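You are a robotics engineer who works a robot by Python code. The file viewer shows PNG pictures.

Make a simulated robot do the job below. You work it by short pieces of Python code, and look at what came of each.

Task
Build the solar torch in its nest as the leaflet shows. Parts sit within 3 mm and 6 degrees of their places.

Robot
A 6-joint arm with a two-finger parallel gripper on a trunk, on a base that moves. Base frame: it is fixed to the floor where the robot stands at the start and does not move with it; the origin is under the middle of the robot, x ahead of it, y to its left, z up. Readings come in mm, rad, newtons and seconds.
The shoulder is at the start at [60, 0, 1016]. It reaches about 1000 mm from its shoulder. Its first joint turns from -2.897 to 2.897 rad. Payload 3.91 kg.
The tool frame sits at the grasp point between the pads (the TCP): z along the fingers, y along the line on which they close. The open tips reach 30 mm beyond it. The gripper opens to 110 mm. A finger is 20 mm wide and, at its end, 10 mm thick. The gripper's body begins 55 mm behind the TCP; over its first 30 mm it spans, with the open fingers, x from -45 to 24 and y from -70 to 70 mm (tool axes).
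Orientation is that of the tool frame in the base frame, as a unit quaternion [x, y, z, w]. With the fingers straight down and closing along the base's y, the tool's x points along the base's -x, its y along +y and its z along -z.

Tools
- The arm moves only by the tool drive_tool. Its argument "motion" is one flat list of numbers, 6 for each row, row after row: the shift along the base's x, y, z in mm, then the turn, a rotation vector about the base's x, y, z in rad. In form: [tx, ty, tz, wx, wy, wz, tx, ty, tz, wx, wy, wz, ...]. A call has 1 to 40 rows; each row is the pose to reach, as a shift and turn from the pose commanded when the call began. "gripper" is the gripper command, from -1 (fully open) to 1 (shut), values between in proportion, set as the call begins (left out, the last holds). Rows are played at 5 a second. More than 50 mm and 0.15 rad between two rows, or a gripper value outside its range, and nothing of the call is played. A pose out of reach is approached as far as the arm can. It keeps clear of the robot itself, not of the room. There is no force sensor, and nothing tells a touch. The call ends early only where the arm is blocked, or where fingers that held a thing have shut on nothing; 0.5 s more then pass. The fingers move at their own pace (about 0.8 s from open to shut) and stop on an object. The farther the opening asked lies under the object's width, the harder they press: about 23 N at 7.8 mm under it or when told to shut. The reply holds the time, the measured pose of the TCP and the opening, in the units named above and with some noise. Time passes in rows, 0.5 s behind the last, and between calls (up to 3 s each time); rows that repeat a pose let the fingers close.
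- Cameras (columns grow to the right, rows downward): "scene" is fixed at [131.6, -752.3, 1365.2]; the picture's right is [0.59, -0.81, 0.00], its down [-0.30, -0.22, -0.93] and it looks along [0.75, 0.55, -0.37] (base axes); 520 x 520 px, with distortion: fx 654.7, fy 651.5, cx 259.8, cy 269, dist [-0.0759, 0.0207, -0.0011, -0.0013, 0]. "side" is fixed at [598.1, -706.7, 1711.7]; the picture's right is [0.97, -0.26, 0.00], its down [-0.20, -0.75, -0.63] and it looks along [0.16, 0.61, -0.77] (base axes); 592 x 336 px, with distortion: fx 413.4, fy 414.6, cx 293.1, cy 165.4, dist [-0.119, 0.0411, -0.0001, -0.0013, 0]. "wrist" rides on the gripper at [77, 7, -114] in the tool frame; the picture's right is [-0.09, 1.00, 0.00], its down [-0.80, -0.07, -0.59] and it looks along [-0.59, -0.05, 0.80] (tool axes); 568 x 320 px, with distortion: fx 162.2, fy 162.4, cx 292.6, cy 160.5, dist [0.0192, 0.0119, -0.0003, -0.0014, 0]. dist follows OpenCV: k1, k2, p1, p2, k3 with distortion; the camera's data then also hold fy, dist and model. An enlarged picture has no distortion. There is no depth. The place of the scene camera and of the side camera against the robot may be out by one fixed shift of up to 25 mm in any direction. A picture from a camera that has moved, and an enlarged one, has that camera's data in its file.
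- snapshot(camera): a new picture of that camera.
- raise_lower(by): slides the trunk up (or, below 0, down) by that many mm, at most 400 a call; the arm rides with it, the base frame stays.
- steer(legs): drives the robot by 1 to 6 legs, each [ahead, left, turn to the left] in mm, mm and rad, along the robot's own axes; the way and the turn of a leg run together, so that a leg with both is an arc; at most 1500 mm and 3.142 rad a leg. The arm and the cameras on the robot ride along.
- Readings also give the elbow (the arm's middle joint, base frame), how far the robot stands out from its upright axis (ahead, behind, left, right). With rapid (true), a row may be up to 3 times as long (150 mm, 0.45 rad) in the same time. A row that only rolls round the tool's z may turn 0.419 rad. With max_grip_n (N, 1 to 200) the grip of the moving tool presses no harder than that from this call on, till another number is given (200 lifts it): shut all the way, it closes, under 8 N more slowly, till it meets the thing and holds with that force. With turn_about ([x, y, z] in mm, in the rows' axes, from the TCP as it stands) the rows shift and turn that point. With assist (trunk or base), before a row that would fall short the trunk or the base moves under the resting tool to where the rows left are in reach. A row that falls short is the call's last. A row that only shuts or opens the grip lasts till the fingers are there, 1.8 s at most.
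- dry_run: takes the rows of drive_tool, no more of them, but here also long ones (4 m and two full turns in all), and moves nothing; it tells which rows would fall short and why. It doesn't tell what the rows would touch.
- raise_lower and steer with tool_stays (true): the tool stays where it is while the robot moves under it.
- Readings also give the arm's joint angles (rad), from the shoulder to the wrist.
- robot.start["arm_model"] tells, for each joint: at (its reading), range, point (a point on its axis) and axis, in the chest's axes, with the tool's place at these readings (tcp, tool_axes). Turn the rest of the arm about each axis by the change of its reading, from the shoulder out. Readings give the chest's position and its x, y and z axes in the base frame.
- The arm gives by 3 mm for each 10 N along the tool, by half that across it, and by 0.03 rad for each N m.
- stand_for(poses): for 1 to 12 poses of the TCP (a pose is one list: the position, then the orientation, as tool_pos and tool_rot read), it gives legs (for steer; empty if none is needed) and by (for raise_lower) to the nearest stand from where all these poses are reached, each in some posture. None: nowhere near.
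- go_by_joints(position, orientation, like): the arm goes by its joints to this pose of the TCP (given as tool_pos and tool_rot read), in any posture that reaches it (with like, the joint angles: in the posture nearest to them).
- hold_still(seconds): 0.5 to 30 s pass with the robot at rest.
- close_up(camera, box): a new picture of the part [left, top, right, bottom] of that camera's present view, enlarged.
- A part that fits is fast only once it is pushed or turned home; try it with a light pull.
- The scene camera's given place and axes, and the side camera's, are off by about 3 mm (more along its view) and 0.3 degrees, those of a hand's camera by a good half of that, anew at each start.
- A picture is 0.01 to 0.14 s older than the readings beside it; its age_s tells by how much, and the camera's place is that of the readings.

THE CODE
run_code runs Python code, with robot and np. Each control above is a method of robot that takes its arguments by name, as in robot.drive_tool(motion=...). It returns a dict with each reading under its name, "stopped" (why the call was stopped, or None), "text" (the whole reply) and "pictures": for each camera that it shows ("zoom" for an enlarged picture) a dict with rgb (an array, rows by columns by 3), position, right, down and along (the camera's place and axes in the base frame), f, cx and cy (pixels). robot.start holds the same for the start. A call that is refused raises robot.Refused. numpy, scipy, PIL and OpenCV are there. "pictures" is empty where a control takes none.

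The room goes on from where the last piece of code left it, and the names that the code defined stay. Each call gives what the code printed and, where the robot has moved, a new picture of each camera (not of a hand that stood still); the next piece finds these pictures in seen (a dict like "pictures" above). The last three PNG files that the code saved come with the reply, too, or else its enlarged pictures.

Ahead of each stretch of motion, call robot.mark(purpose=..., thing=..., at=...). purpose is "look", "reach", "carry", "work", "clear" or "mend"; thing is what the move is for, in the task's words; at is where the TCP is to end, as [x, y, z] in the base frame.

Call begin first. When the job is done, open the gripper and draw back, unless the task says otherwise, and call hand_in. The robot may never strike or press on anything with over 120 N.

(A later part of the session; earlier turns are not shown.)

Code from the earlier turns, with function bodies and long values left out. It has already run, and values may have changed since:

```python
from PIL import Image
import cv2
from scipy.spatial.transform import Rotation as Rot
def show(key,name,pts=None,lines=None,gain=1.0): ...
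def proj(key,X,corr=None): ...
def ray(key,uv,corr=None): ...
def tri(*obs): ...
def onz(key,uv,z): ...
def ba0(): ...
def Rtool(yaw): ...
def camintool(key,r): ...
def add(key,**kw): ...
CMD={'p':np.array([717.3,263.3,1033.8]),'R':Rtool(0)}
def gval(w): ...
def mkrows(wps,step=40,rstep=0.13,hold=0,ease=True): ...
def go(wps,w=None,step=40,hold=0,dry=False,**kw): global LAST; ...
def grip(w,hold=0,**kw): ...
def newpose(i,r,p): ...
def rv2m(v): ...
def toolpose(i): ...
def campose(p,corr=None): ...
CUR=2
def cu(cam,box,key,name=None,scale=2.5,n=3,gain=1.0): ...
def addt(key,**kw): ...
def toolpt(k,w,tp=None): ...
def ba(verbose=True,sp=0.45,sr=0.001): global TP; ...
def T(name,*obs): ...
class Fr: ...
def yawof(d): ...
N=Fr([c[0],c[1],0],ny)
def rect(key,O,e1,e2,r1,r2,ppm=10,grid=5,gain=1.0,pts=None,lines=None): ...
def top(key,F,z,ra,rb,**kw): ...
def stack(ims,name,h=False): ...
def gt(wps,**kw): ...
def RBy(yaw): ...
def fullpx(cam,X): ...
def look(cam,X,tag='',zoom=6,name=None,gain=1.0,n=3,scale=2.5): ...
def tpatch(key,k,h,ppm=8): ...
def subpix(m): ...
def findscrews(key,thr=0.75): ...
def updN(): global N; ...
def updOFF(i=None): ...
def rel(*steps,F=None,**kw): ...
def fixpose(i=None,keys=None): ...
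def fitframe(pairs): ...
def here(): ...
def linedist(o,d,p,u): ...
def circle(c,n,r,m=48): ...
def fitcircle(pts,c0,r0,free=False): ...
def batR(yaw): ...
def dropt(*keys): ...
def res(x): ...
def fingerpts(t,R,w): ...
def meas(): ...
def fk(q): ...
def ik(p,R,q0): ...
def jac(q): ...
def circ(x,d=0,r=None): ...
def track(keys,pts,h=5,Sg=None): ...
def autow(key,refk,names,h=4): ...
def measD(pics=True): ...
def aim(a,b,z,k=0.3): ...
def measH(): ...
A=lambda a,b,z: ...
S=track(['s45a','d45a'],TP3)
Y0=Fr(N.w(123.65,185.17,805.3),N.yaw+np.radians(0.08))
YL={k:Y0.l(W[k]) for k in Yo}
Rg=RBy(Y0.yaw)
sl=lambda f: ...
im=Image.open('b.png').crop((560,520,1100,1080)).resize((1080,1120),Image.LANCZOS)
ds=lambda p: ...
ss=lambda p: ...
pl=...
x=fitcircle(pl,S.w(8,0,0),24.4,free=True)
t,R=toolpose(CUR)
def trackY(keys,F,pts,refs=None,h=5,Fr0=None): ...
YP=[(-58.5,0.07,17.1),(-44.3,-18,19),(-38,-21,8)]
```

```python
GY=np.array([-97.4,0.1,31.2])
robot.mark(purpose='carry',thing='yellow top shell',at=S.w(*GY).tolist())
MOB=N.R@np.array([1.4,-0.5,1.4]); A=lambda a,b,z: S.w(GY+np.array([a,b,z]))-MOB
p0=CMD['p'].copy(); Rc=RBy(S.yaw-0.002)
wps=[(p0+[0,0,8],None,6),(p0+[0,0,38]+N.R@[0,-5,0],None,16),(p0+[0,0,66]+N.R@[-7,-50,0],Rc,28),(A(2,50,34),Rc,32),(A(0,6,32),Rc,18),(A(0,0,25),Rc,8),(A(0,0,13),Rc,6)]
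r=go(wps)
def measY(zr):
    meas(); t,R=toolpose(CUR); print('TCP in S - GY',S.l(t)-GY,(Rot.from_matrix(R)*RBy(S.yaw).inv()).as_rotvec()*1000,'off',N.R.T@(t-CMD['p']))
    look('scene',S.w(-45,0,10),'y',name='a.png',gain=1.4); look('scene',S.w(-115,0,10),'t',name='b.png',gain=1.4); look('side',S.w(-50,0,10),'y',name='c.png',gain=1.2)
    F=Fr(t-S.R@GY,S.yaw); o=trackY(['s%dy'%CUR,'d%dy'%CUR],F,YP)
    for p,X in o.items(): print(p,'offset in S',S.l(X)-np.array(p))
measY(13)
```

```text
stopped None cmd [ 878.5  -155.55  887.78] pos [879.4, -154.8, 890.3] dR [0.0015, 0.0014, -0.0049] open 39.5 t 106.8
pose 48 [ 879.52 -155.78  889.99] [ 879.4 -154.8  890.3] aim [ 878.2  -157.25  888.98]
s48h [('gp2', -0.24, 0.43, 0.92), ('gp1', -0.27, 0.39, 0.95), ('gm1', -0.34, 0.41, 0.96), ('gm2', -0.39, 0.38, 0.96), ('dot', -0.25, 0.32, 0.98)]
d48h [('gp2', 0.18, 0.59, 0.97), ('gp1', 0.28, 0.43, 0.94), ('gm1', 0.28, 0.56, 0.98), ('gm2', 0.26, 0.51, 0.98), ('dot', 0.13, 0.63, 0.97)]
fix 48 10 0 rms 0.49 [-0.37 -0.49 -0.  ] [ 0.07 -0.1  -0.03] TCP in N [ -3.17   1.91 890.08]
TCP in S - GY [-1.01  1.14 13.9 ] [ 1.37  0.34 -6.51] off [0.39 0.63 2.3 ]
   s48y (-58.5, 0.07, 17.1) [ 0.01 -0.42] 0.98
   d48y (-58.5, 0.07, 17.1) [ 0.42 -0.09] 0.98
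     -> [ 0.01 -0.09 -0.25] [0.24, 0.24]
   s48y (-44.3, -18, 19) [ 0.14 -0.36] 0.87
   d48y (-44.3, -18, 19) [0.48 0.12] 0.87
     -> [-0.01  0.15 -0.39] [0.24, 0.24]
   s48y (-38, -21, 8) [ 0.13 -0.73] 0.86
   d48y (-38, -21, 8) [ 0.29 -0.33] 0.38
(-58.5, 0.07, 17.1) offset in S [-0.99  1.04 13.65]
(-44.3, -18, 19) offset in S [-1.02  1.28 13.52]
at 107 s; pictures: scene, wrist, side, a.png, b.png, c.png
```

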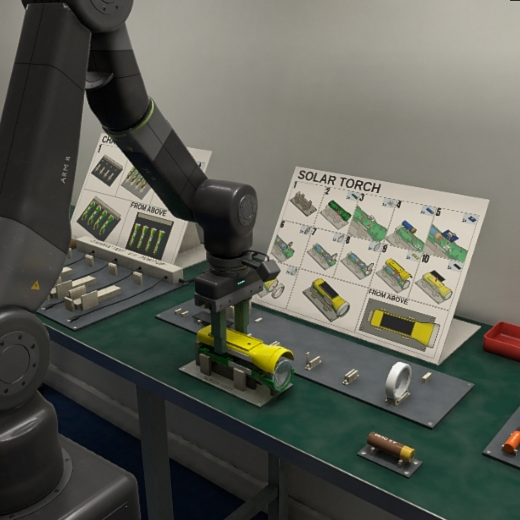

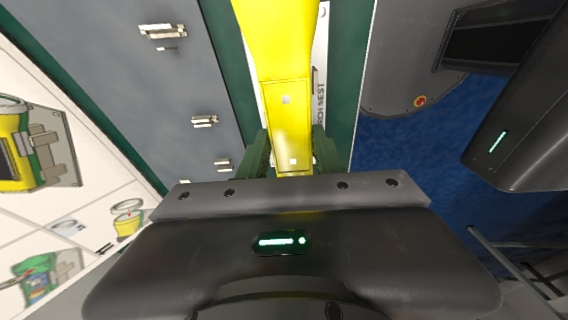

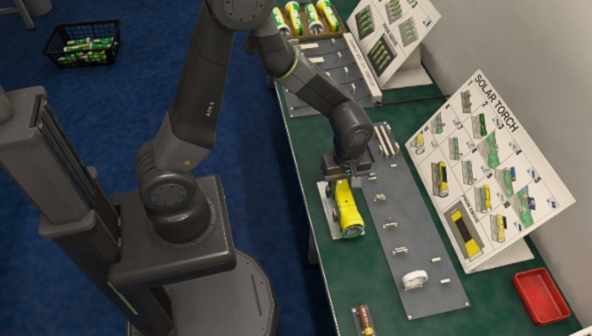

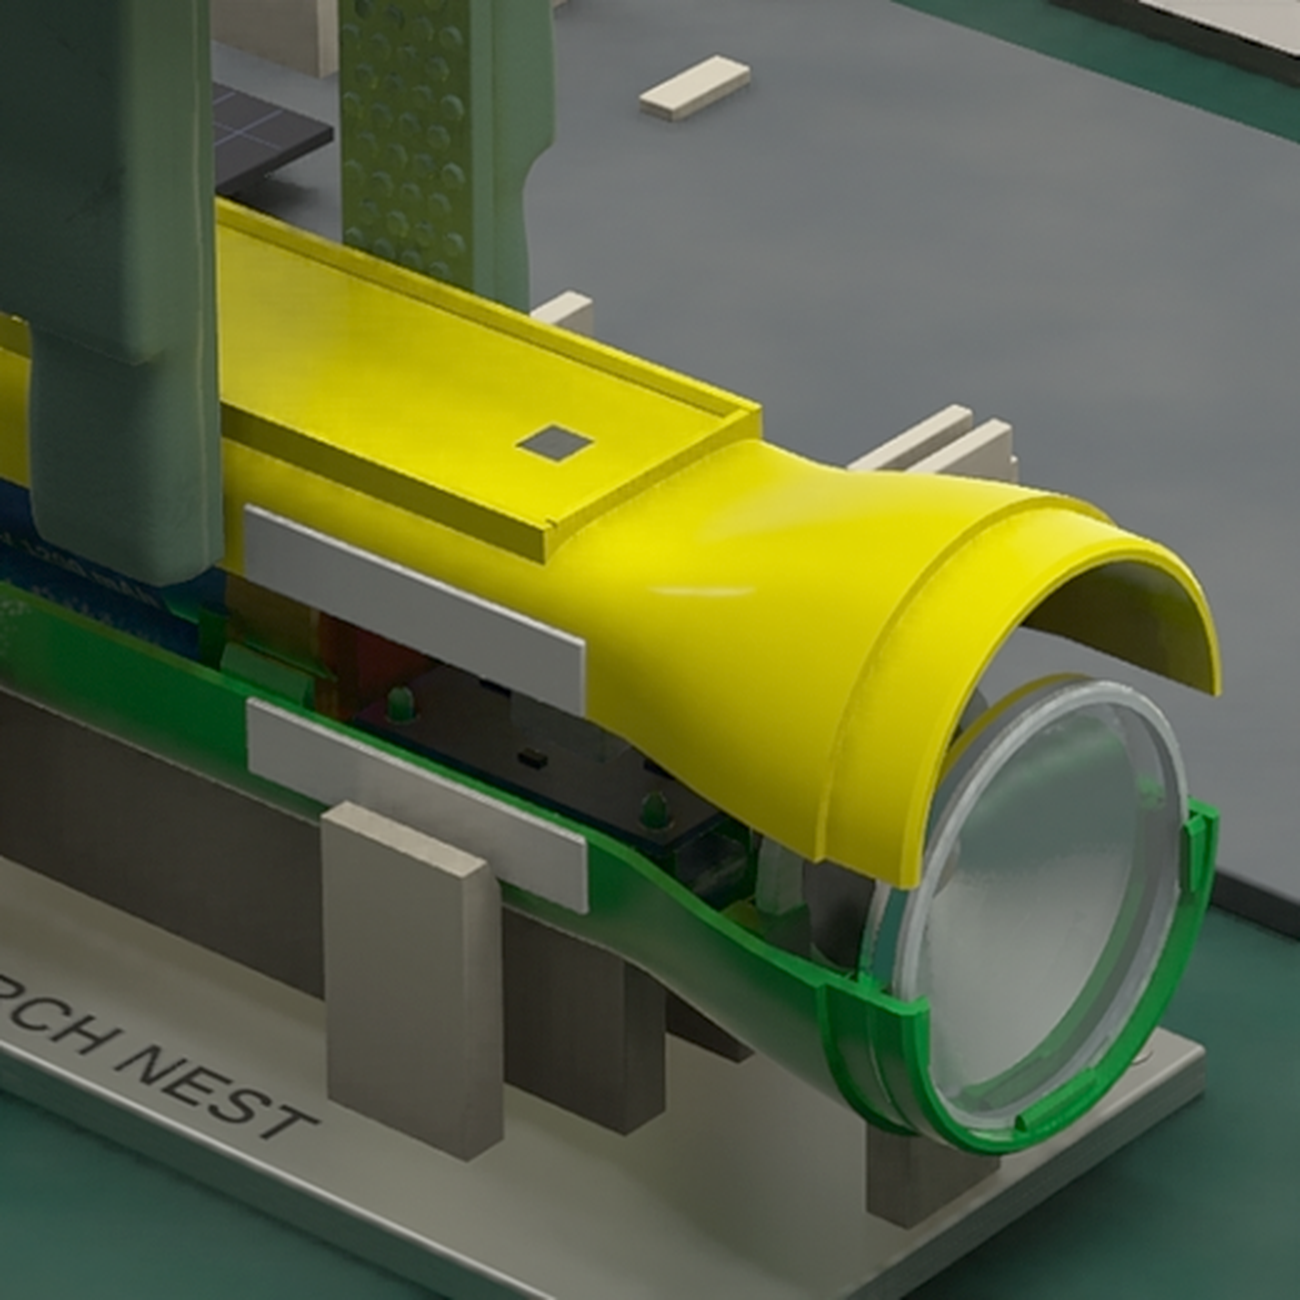

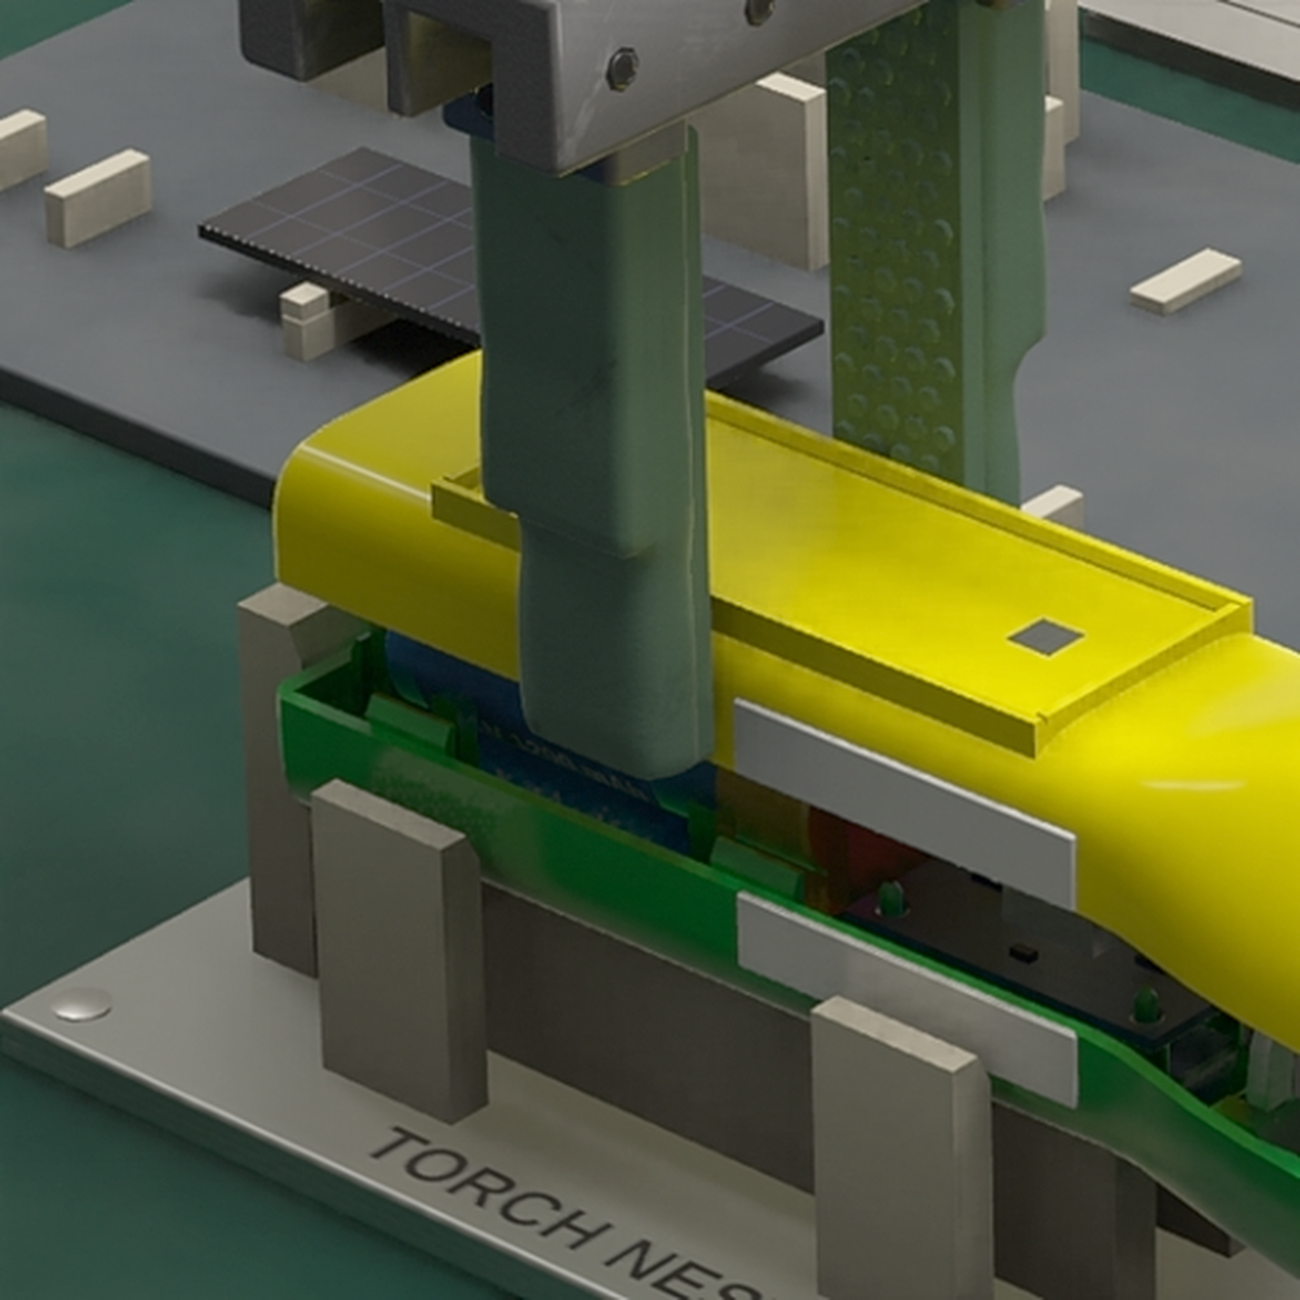

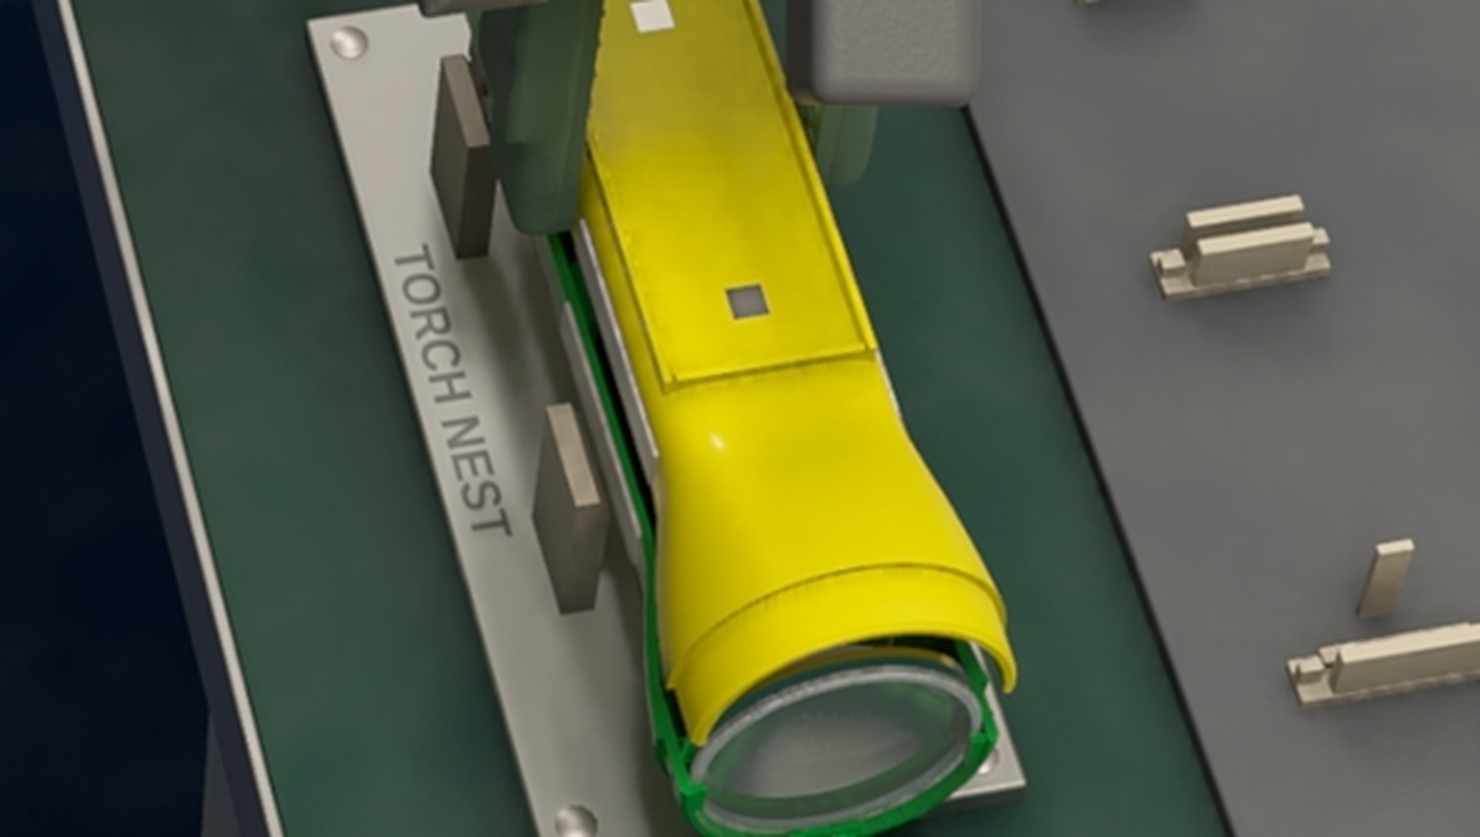

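```python
for k,o in {'ycf':[('s48y',(1217,696)),('d48y',(1010,692))],'ycn':[('s48y',(917,889)),('d48y',(700,745))],'yff':[('s48y',(763,408)),('d48y',(878,349))],'yfn':[('s48y',(546,531)),('d48y',(668,384))]}.items():
    X,e=tri(*[(a,np.array(b,float)) for a,b in o]); print(k,S.l(X)-YL[k],e)
print('yrn',S.l(onz('s48t',np.array([431.,485]),S.o[2]+13.7+YL['yrn'][2]))-YL['yrn'])
print('pad1',S.l(onz('d48y',np.array([652.5,16]),S.o[2]+13.7+YL['ypad1'][2]))-YL['ypad1'])
print('pad2',S.l(onz('d48y',np.array([747.5,301.5]),S.o[2]+13.7+YL['ypad2'][2]))-YL['ypad2'])
cu('wrist',[220,70,360,149],'w%d_a'%CUR,'a.png',gain=1.1)
```

```text
ycf [-0.57  0.23 14.51] [0.29, 0.29]
ycn [-1.19  0.39 13.86] [0.09, 0.09]
yff [-0.65  0.84 13.55] [0.23, 0.23]
yfn [-1.43  1.51 13.17] [0.35, 0.35]
yrn [-0.9   0.51 13.7 ]
pad1 [-0.41  1.21 13.7 ]
pad2 [-0.73  1.07 13.7 ]
at 107 s; pictures: a.png
```

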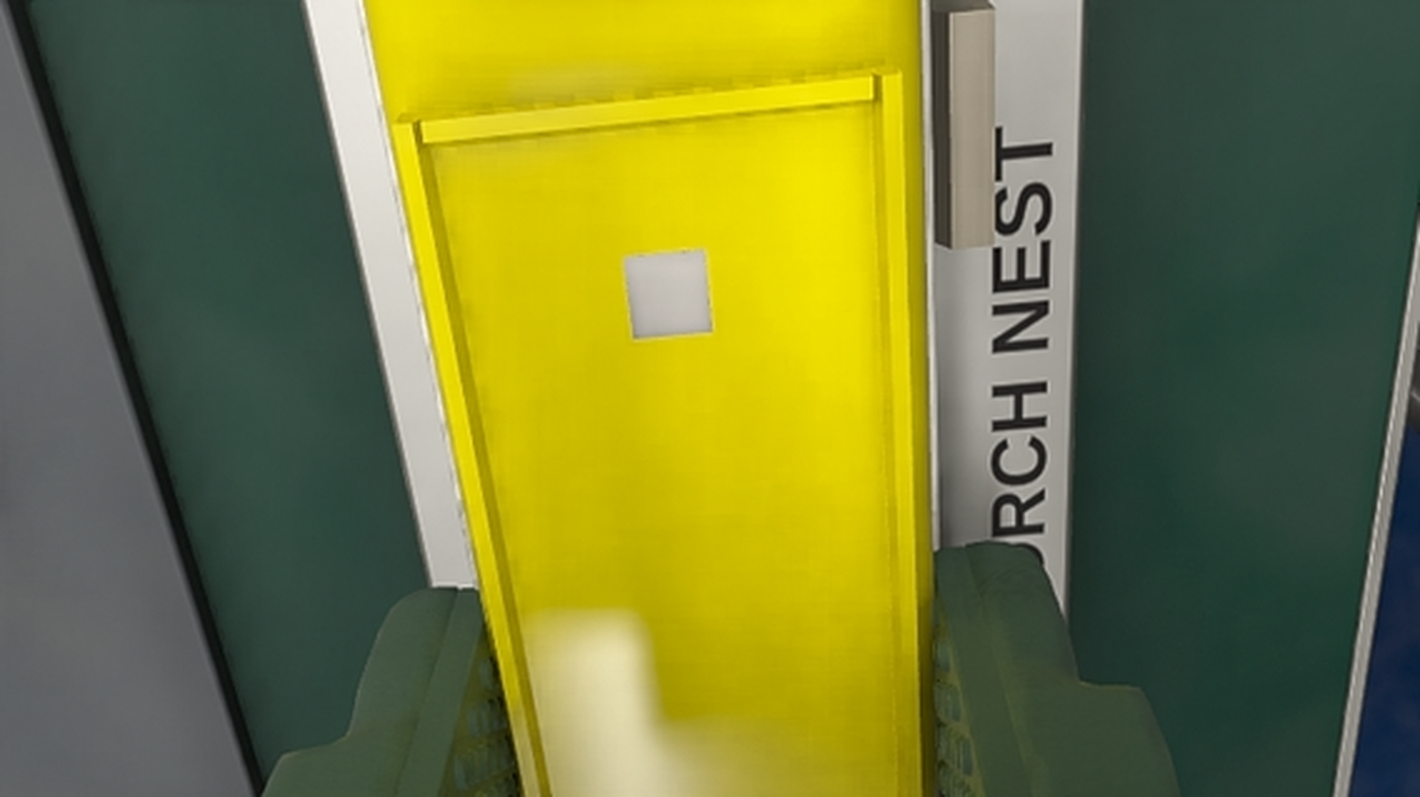

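```python
p0=CMD['p'].copy(); Rc=Rot.from_rotvec([0,0,0.003])*CMD['R']
r=go([(p0+S.R@[0.9,-0.6,-4],Rc,3),(p0+S.R@[0.9,-0.6,-9.8],Rc,2)])
measY(3)
```

```text
stopped None cmd [ 877.85 -156.41  877.98] pos [877.1, -157.3, 880.8] dR [0.0015, 0.0014, 0.0034] open 39.5 t 108.0
pose 49 [ 877.73 -157.6   880.8 ] [ 877.1 -157.3  880.8] aim [ 877.55 -158.11  879.18]
s49h [('gp2', 0.18, -0.11, 0.94), ('gp1', 0.1, -0.11, 0.94), ('gm1', -0.04, -0.04, 0.96), ('gm2', -0.14, -0.03, 0.96), ('dot', 0.11, -0.09, 0.98)]
d49h [('gp2', -0.24, -0.6, 0.97), ('gp1', -0.24, -0.66, 0.96), ('gm1', -0.33, -0.38, 0.97), ('gm2', -0.18, -0.41, 0.98), ('dot', -0.29, -0.33, 0.96)]
fix 49 10 0 rms 0.43 [ 0.52  0.42 -0.22] [-0.06 -0.14 -1.08] TCP in N [ -1.99   0.94 880.58]
TCP in S - GY [0.17 0.16 4.4 ] [1.46 1.53 3.99] off [0.66 0.26 2.6 ]
   s49y (-58.5, 0.07, 17.1) [-0.02 -0.06] 0.98
   d49y (-58.5, 0.07, 17.1) [0.43 0.27] 0.98
     -> [ 0.    0.26 -0.25] [0.25, 0.25]
   s49y (-44.3, -18, 19) [0.25 0.13] 0.88
   d49y (-44.3, -18, 19) [0.56 0.64] 0.89
     -> [ 0.06  0.67 -0.42] [0.23, 0.23]
   s49y (-38, -21, 8) [ 0.38 -0.23] 0.87
   d49y (-38, -21, 8) [0.64 0.12] 0.44
(-58.5, 0.07, 17.1) offset in S [0.17 0.42 4.15]
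(-44.3, -18, 19) offset in S [0.23 0.83 3.98]
at 108 s; pictures: scene, wrist, side, a.png, b.png, c.png
```

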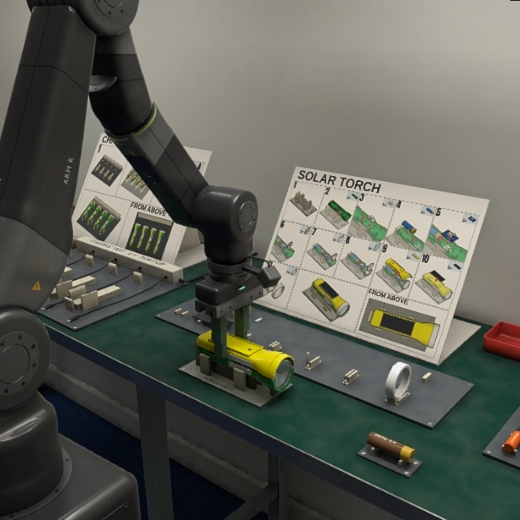

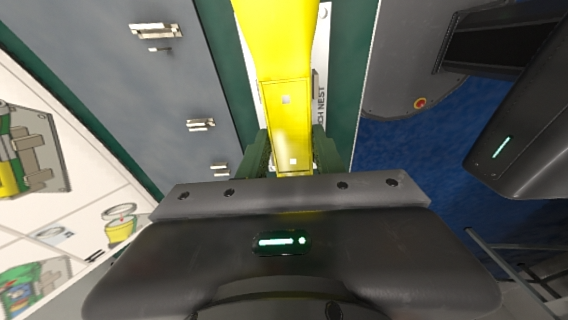

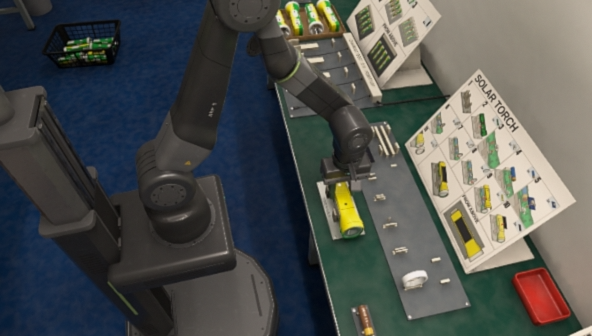

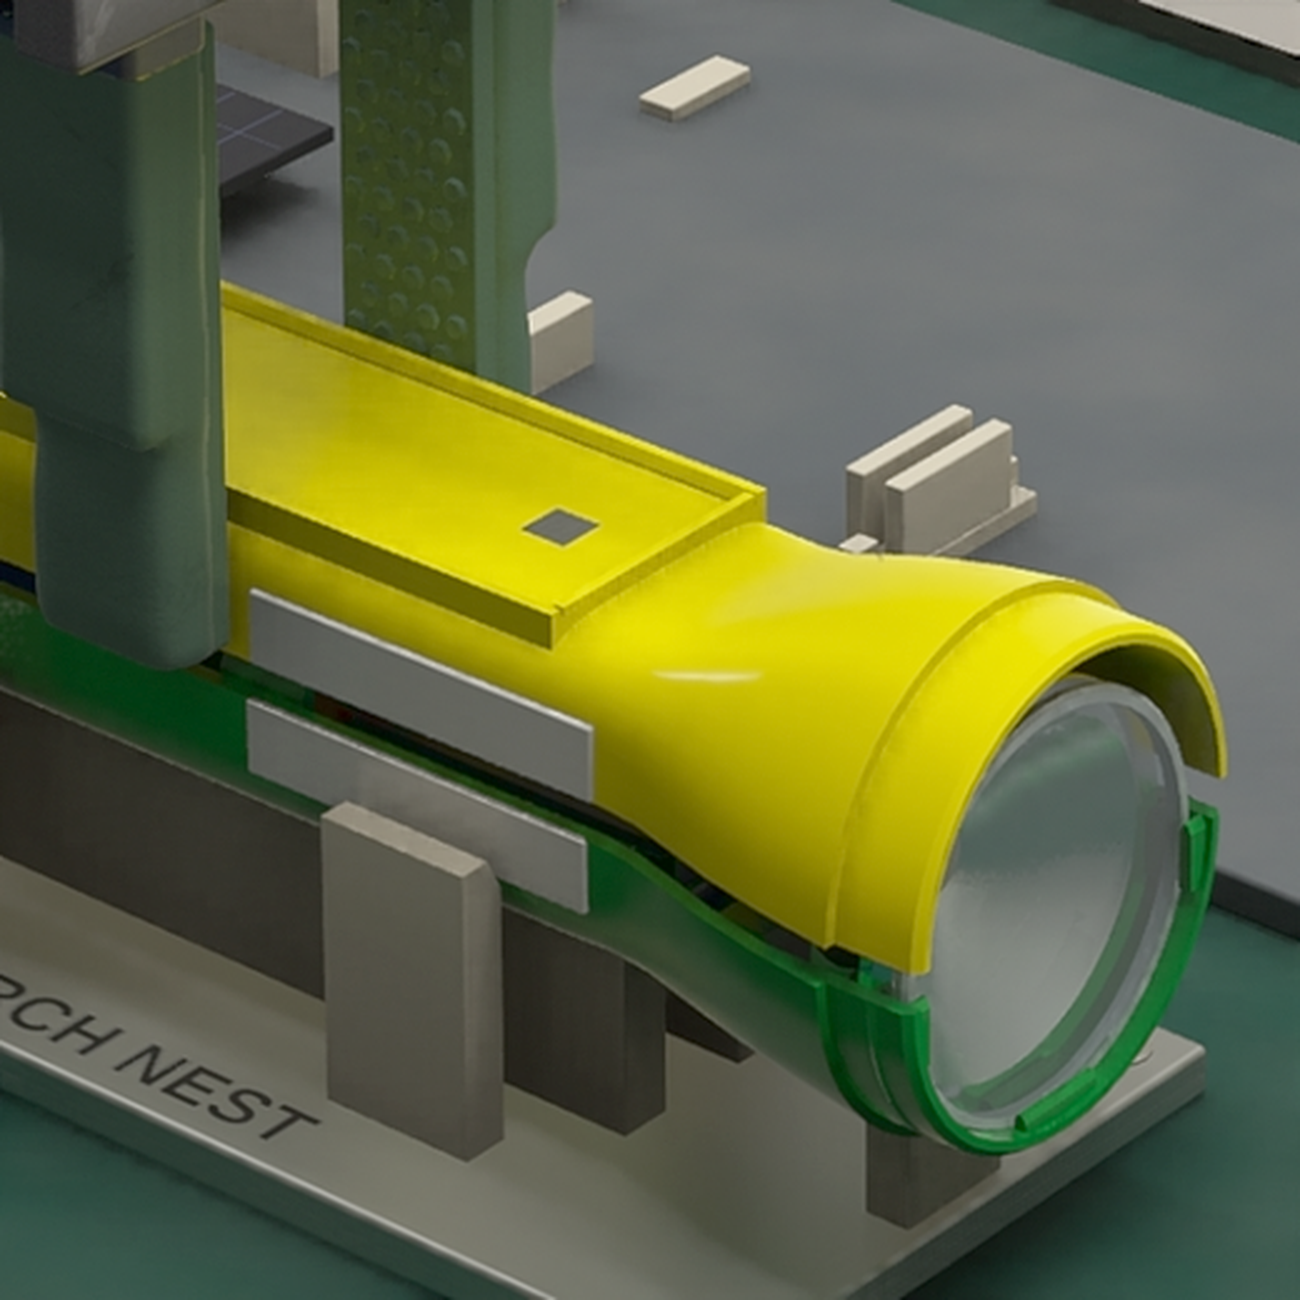

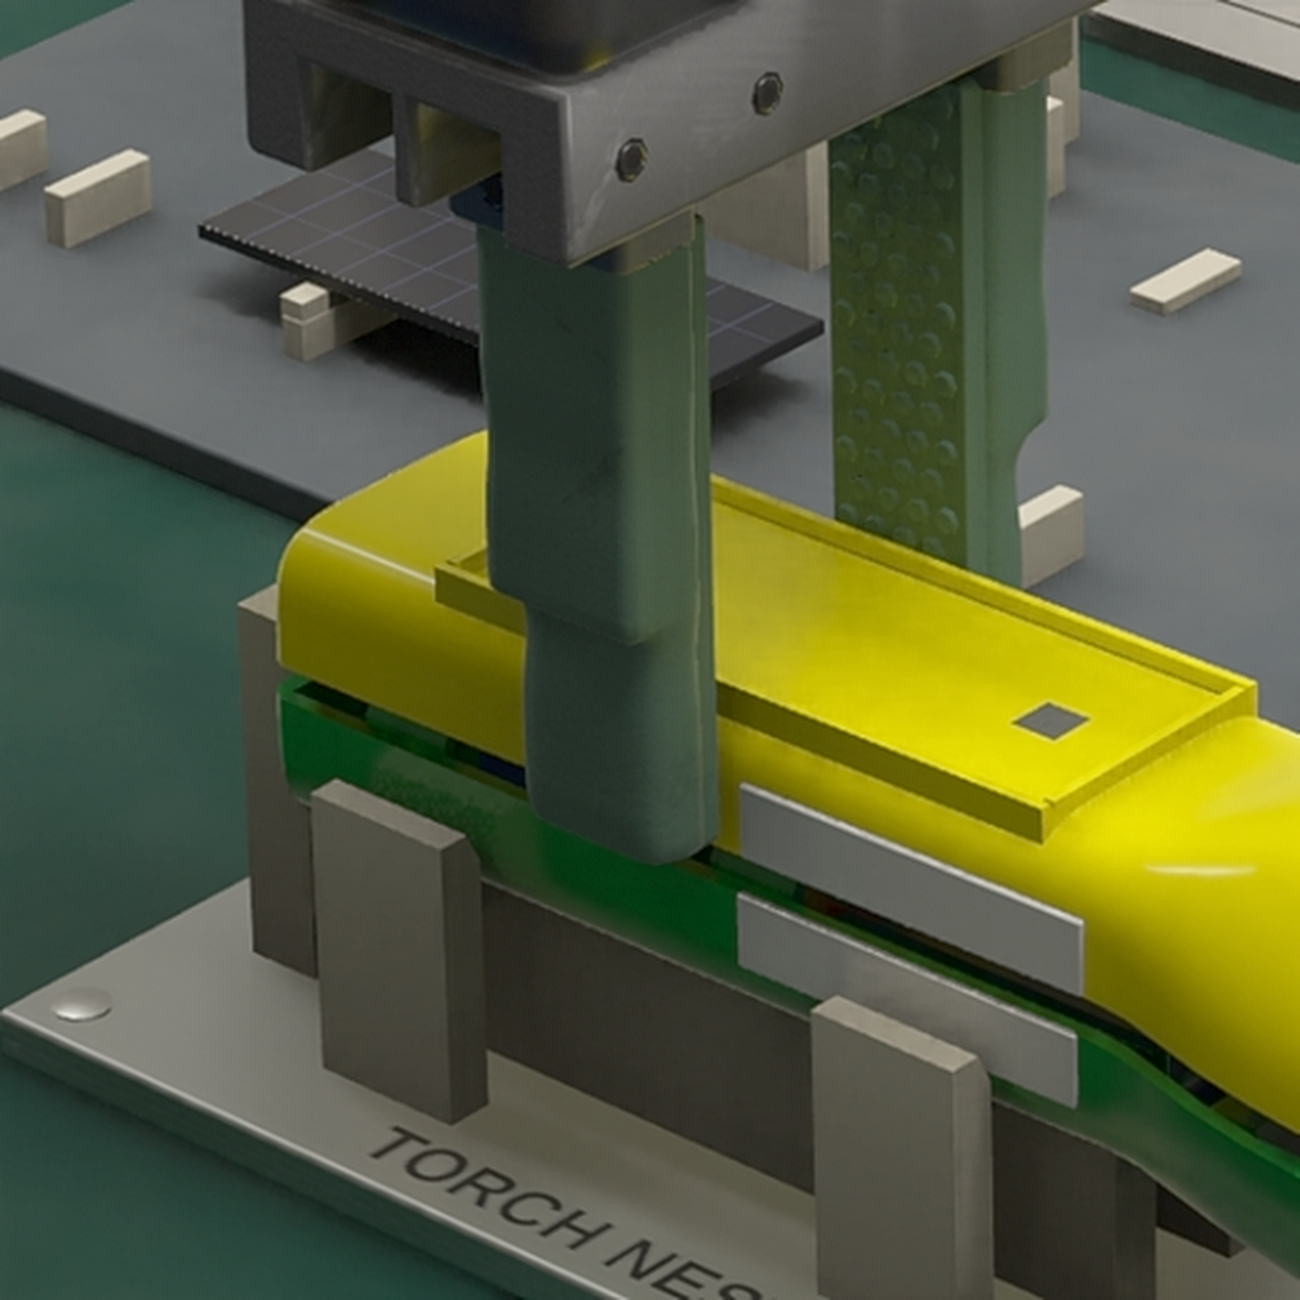

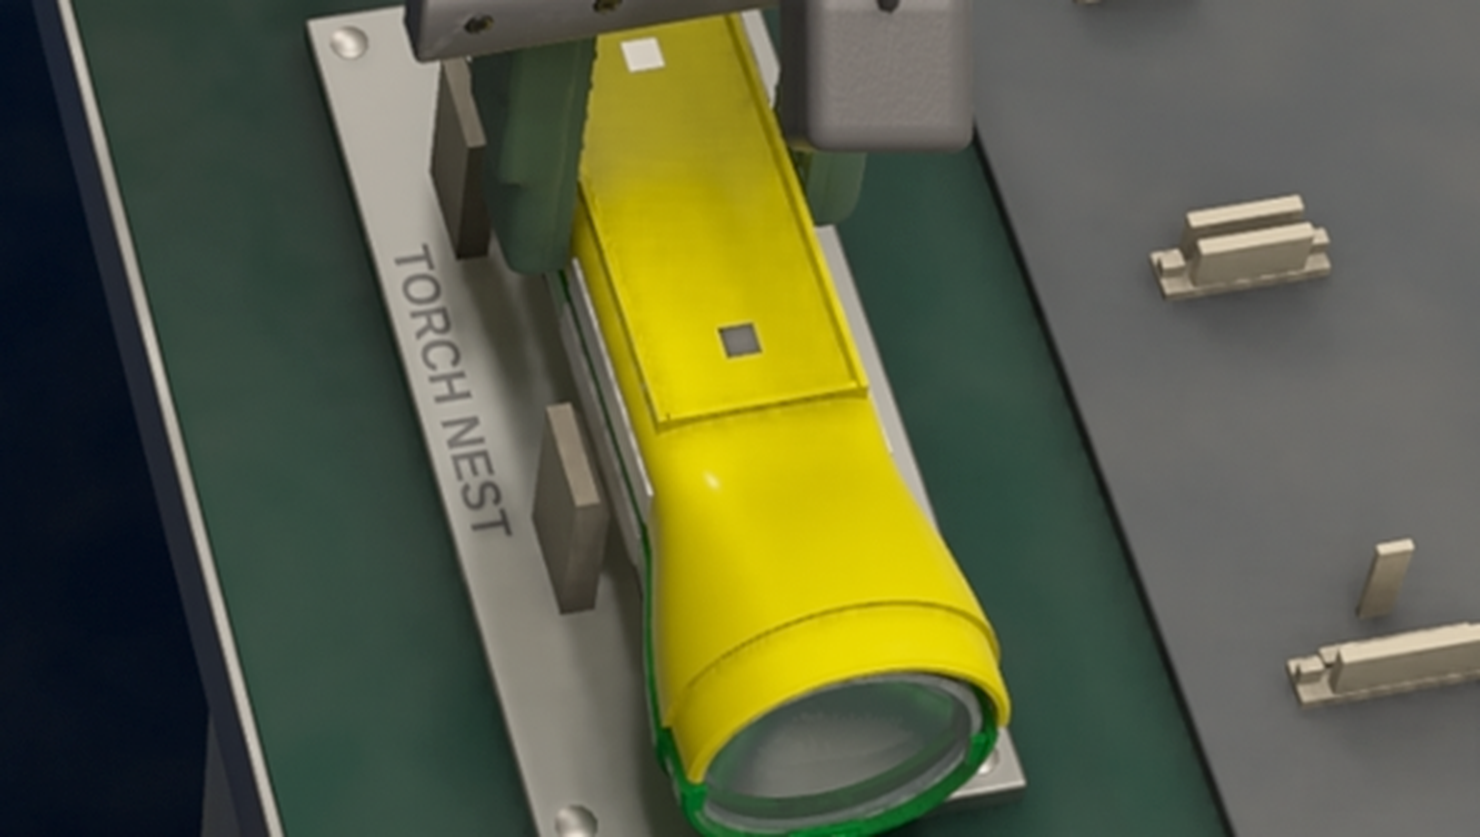

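```python
r=rel((-0.1,-0.2,-6.5,1.6),F=S)
measY(0)
```

```text
stopped None cmd [ 877.66 -156.3   871.48] pos [877.1, -157.4, 876.6] dR [0.0, 0.0, 0.0006] open 39.5 t 109.1
pose 50 [ 877.48 -157.92  875.75] [ 877.1 -157.4  876.6] aim [ 877.36 -158.    872.68]
s50h [('gp2', -0.45, -0.26, 0.92), ('gp1', -0.47, -0.28, 0.92), ('gm1', -0.55, -0.3, 0.95), ('gm2', -0.58, -0.29, 0.94), ('dot', -0.46, -0.32, 0.98)]
d50h [('gp2', -0.56, -0.5, 0.96), ('gp1', -0.48, -0.69, 0.96), ('gm1', -0.43, -0.52, 0.97), ('gm2', -0.41, -0.51, 0.98), ('dot', -0.55, -0.32, 0.96)]
fix 50 10 0 rms 0.4 [0.6  0.07 0.25] [ 0.02 -0.19 -0.25] TCP in N [ -1.39   0.88 876.25]
TCP in S - GY [0.77 0.1  0.07] [0.4  0.4  2.38] off [1.37 0.4  4.77]
   s50y (-58.5, 0.07, 17.1) [-0.06 -0.08] 0.98
   d50y (-58.5, 0.07, 17.1) [0.35 0.32] 0.98
     -> [-0.11  0.33 -0.31] [0.25, 0.25]
   s50y (-44.3, -18, 19) [0.28 0.06] 0.87
   d50y (-44.3, -18, 19) [0.51 0.61] 0.87
     -> [ 0.01  0.66 -0.46] [0.21, 0.21]
   s50y (-38, -21, 8) [ 0.27 -0.28] 0.86
   d50y (-38, -21, 8) [0.58 0.15] 0.69
(-58.5, 0.07, 17.1) offset in S [ 0.66  0.43 -0.24]
(-44.3, -18, 19) offset in S [ 0.78  0.77 -0.4 ]
at 109 s; pictures: scene, wrist, side, a.png, b.png, c.png
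```

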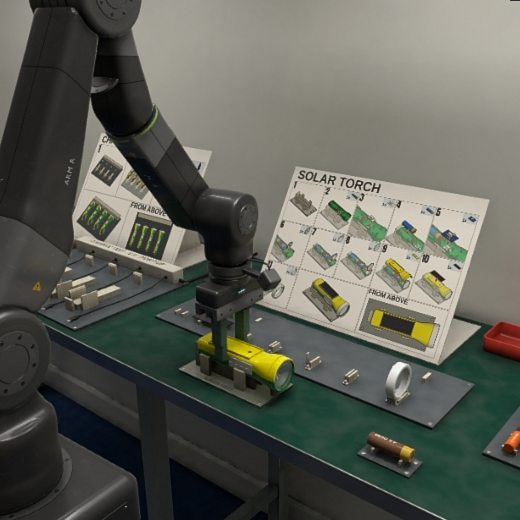

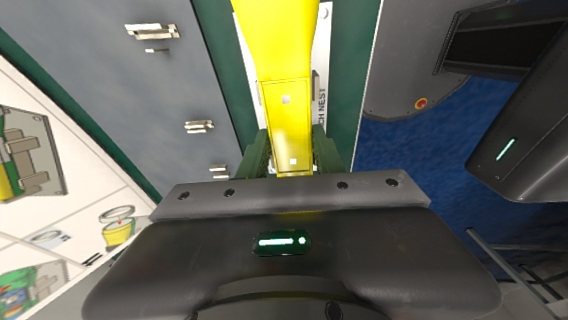

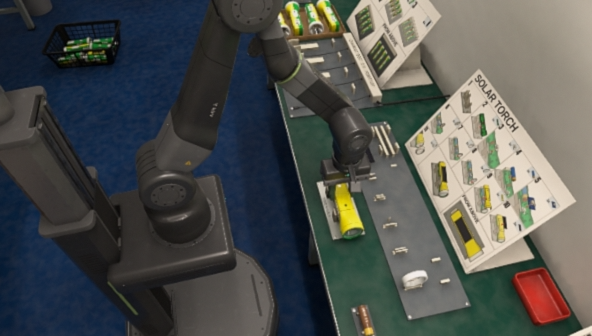

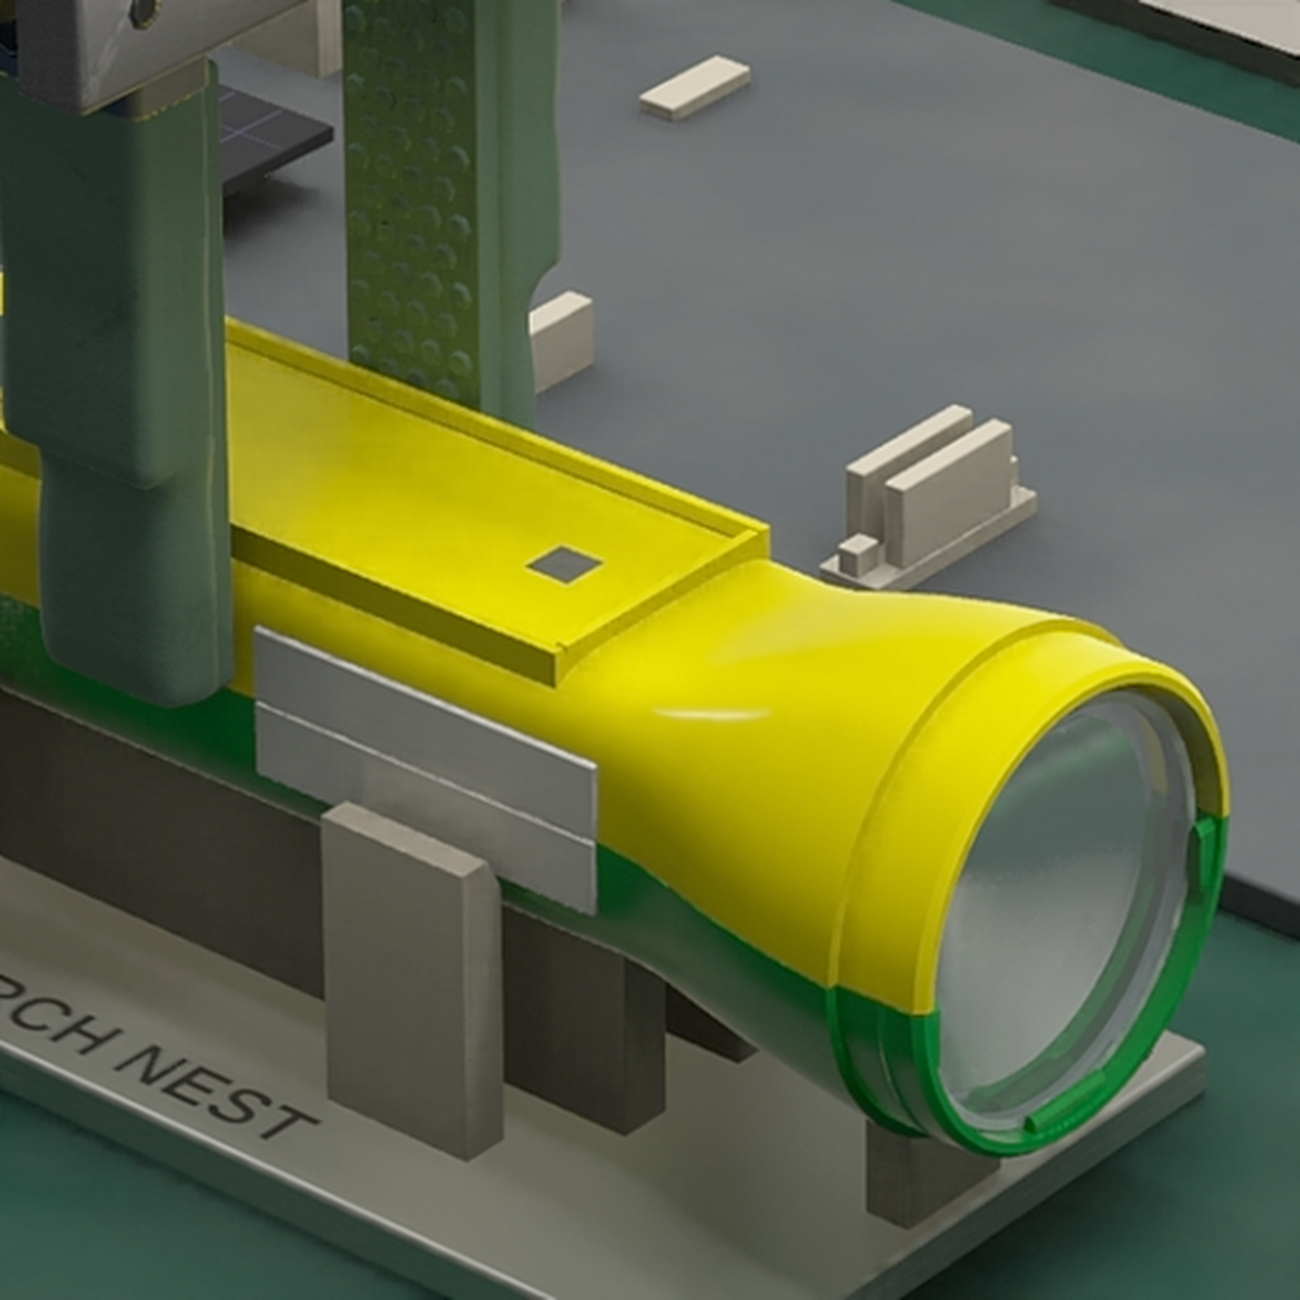

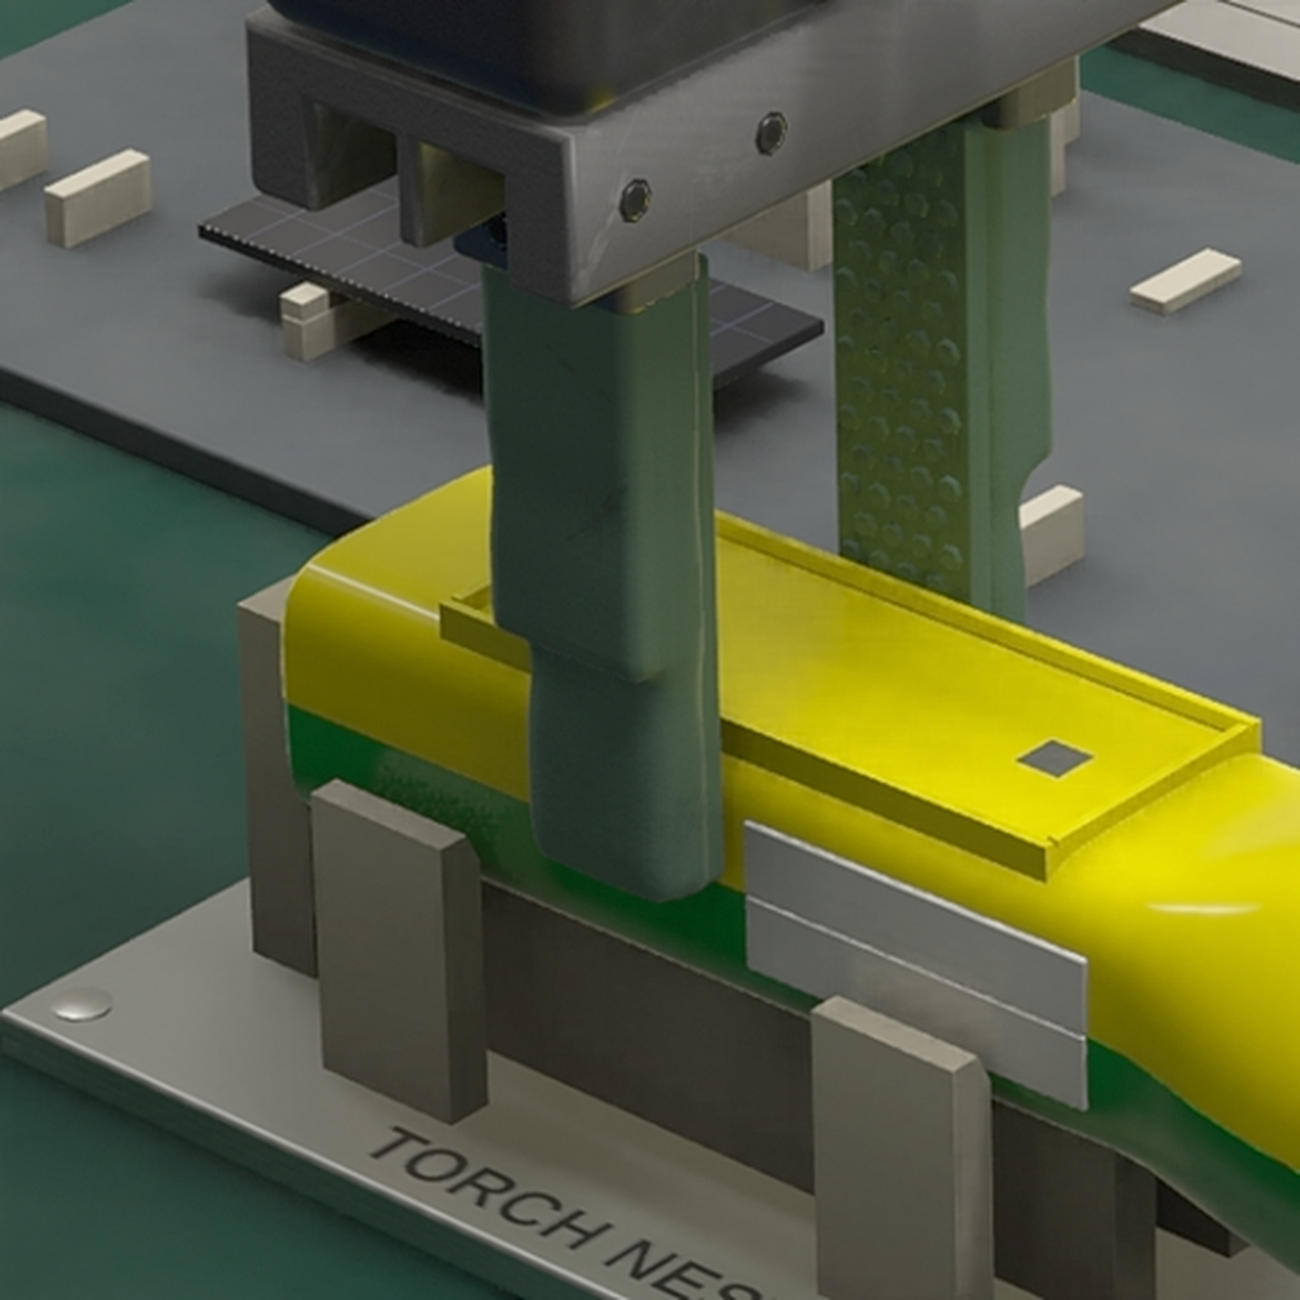

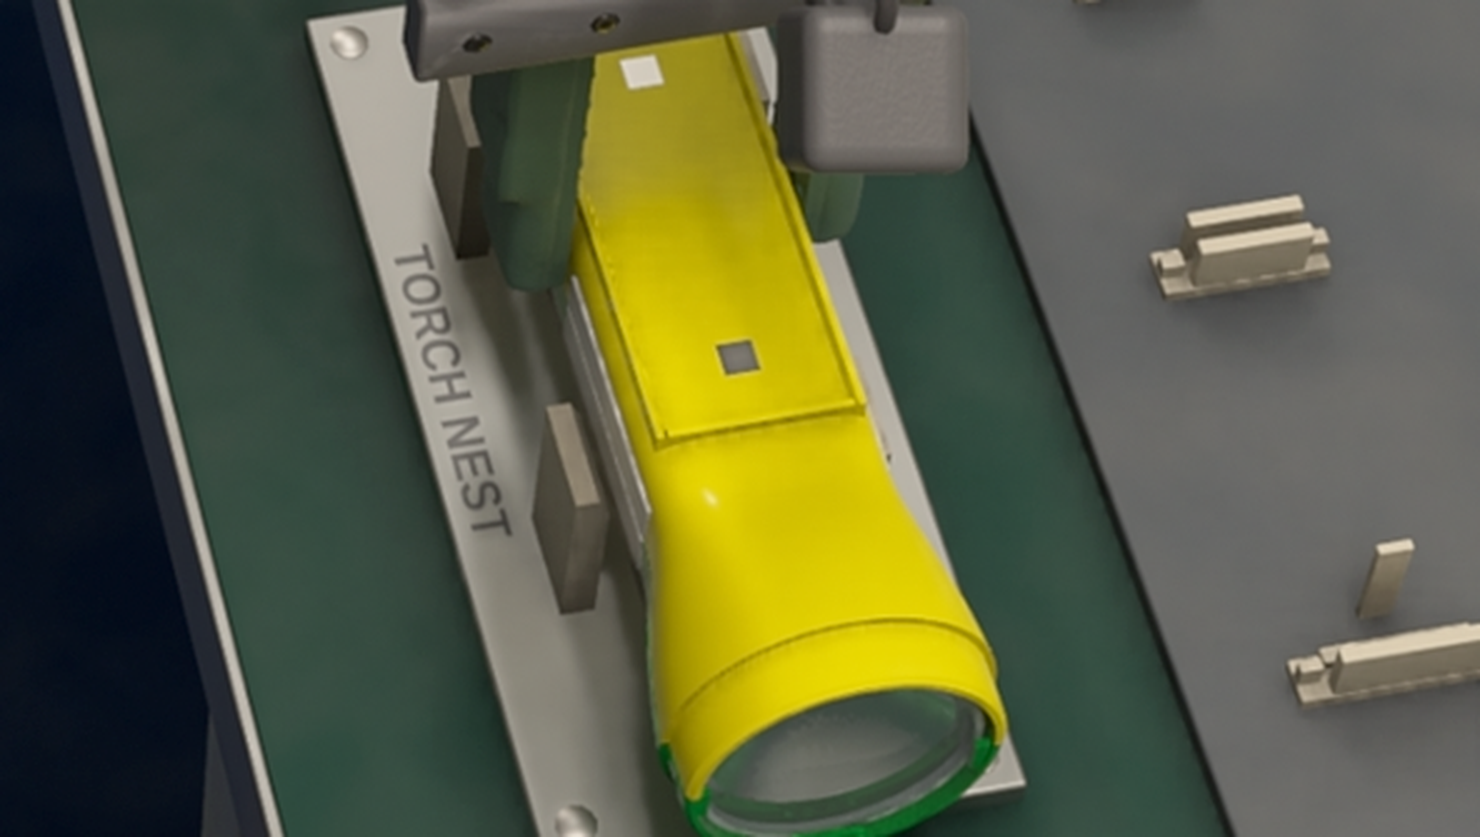

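```python
robot.mark(purpose='work',thing='yellow top shell',at=S.w(*GY).tolist())
r=rel((0,0,-3.5,1.8),(0,-0.3,5.2,3.0),F=S)
measY(2)
```

```text
stopped None cmd [ 877.36 -156.28  876.68] pos [876.4, -155.8, 879.0] dR [0.0015, 0.0014, 0.0034] open 39.5 t 110.7
pose 51 [ 876.63 -157.22  879.41] [ 876.4 -155.8  879. ] aim [ 877.06 -157.98  877.88]
s51h [('gp2', -0.37, 0.73, 0.93), ('gp1', -0.43, 0.75, 0.95), ('gm1', -0.48, 0.81, 0.97), ('gm2', -0.6, 0.82, 0.95), ('dot', -0.41, 0.71, 0.98)]
d51h [('gp2', -0.34, 0.83, 0.97), ('gp1', -0.27, 0.68, 0.95), ('gm1', -0.31, 0.97, 0.97), ('gm2', -0.22, 0.97, 0.98), ('dot', -0.33, 0.98, 0.96)]
fix 51 10 0 rms 0.34 [ 0.19 -0.22 -0.61] [ 0.06  0.3  -0.53] TCP in N [ -1.98  -0.38 878.68]
TCP in S - GY [ 0.17 -1.16  2.5 ] [2.9  1.63 3.77] off [ 0.77 -0.56  2.  ]
   s51y (-58.5, 0.07, 17.1) [ 0.24 -0.21] 0.98
   d51y (-58.5, 0.07, 17.1) [0.59 0.27] 0.98
     -> [ 0.08  0.3  -0.39] [0.24, 0.24]
   s51y (-44.3, -18, 19) [ 0.45 -0.06] 0.87
   d51y (-44.3, -18, 19) [0.75 0.65] 0.87
     -> [ 0.11  0.71 -0.59] [0.27, 0.27]
   s51y (-38, -21, 8) [ 0.52 -0.37] 0.86
   d51y (-38, -21, 8) [0.92 0.15] 0.58
(-58.5, 0.07, 17.1) offset in S [ 0.25 -0.86  2.1 ]
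(-44.3, -18, 19) offset in S [ 0.28 -0.45  1.91]
at 111 s; pictures: scene, wrist, side, a.png, b.png, c.png
```

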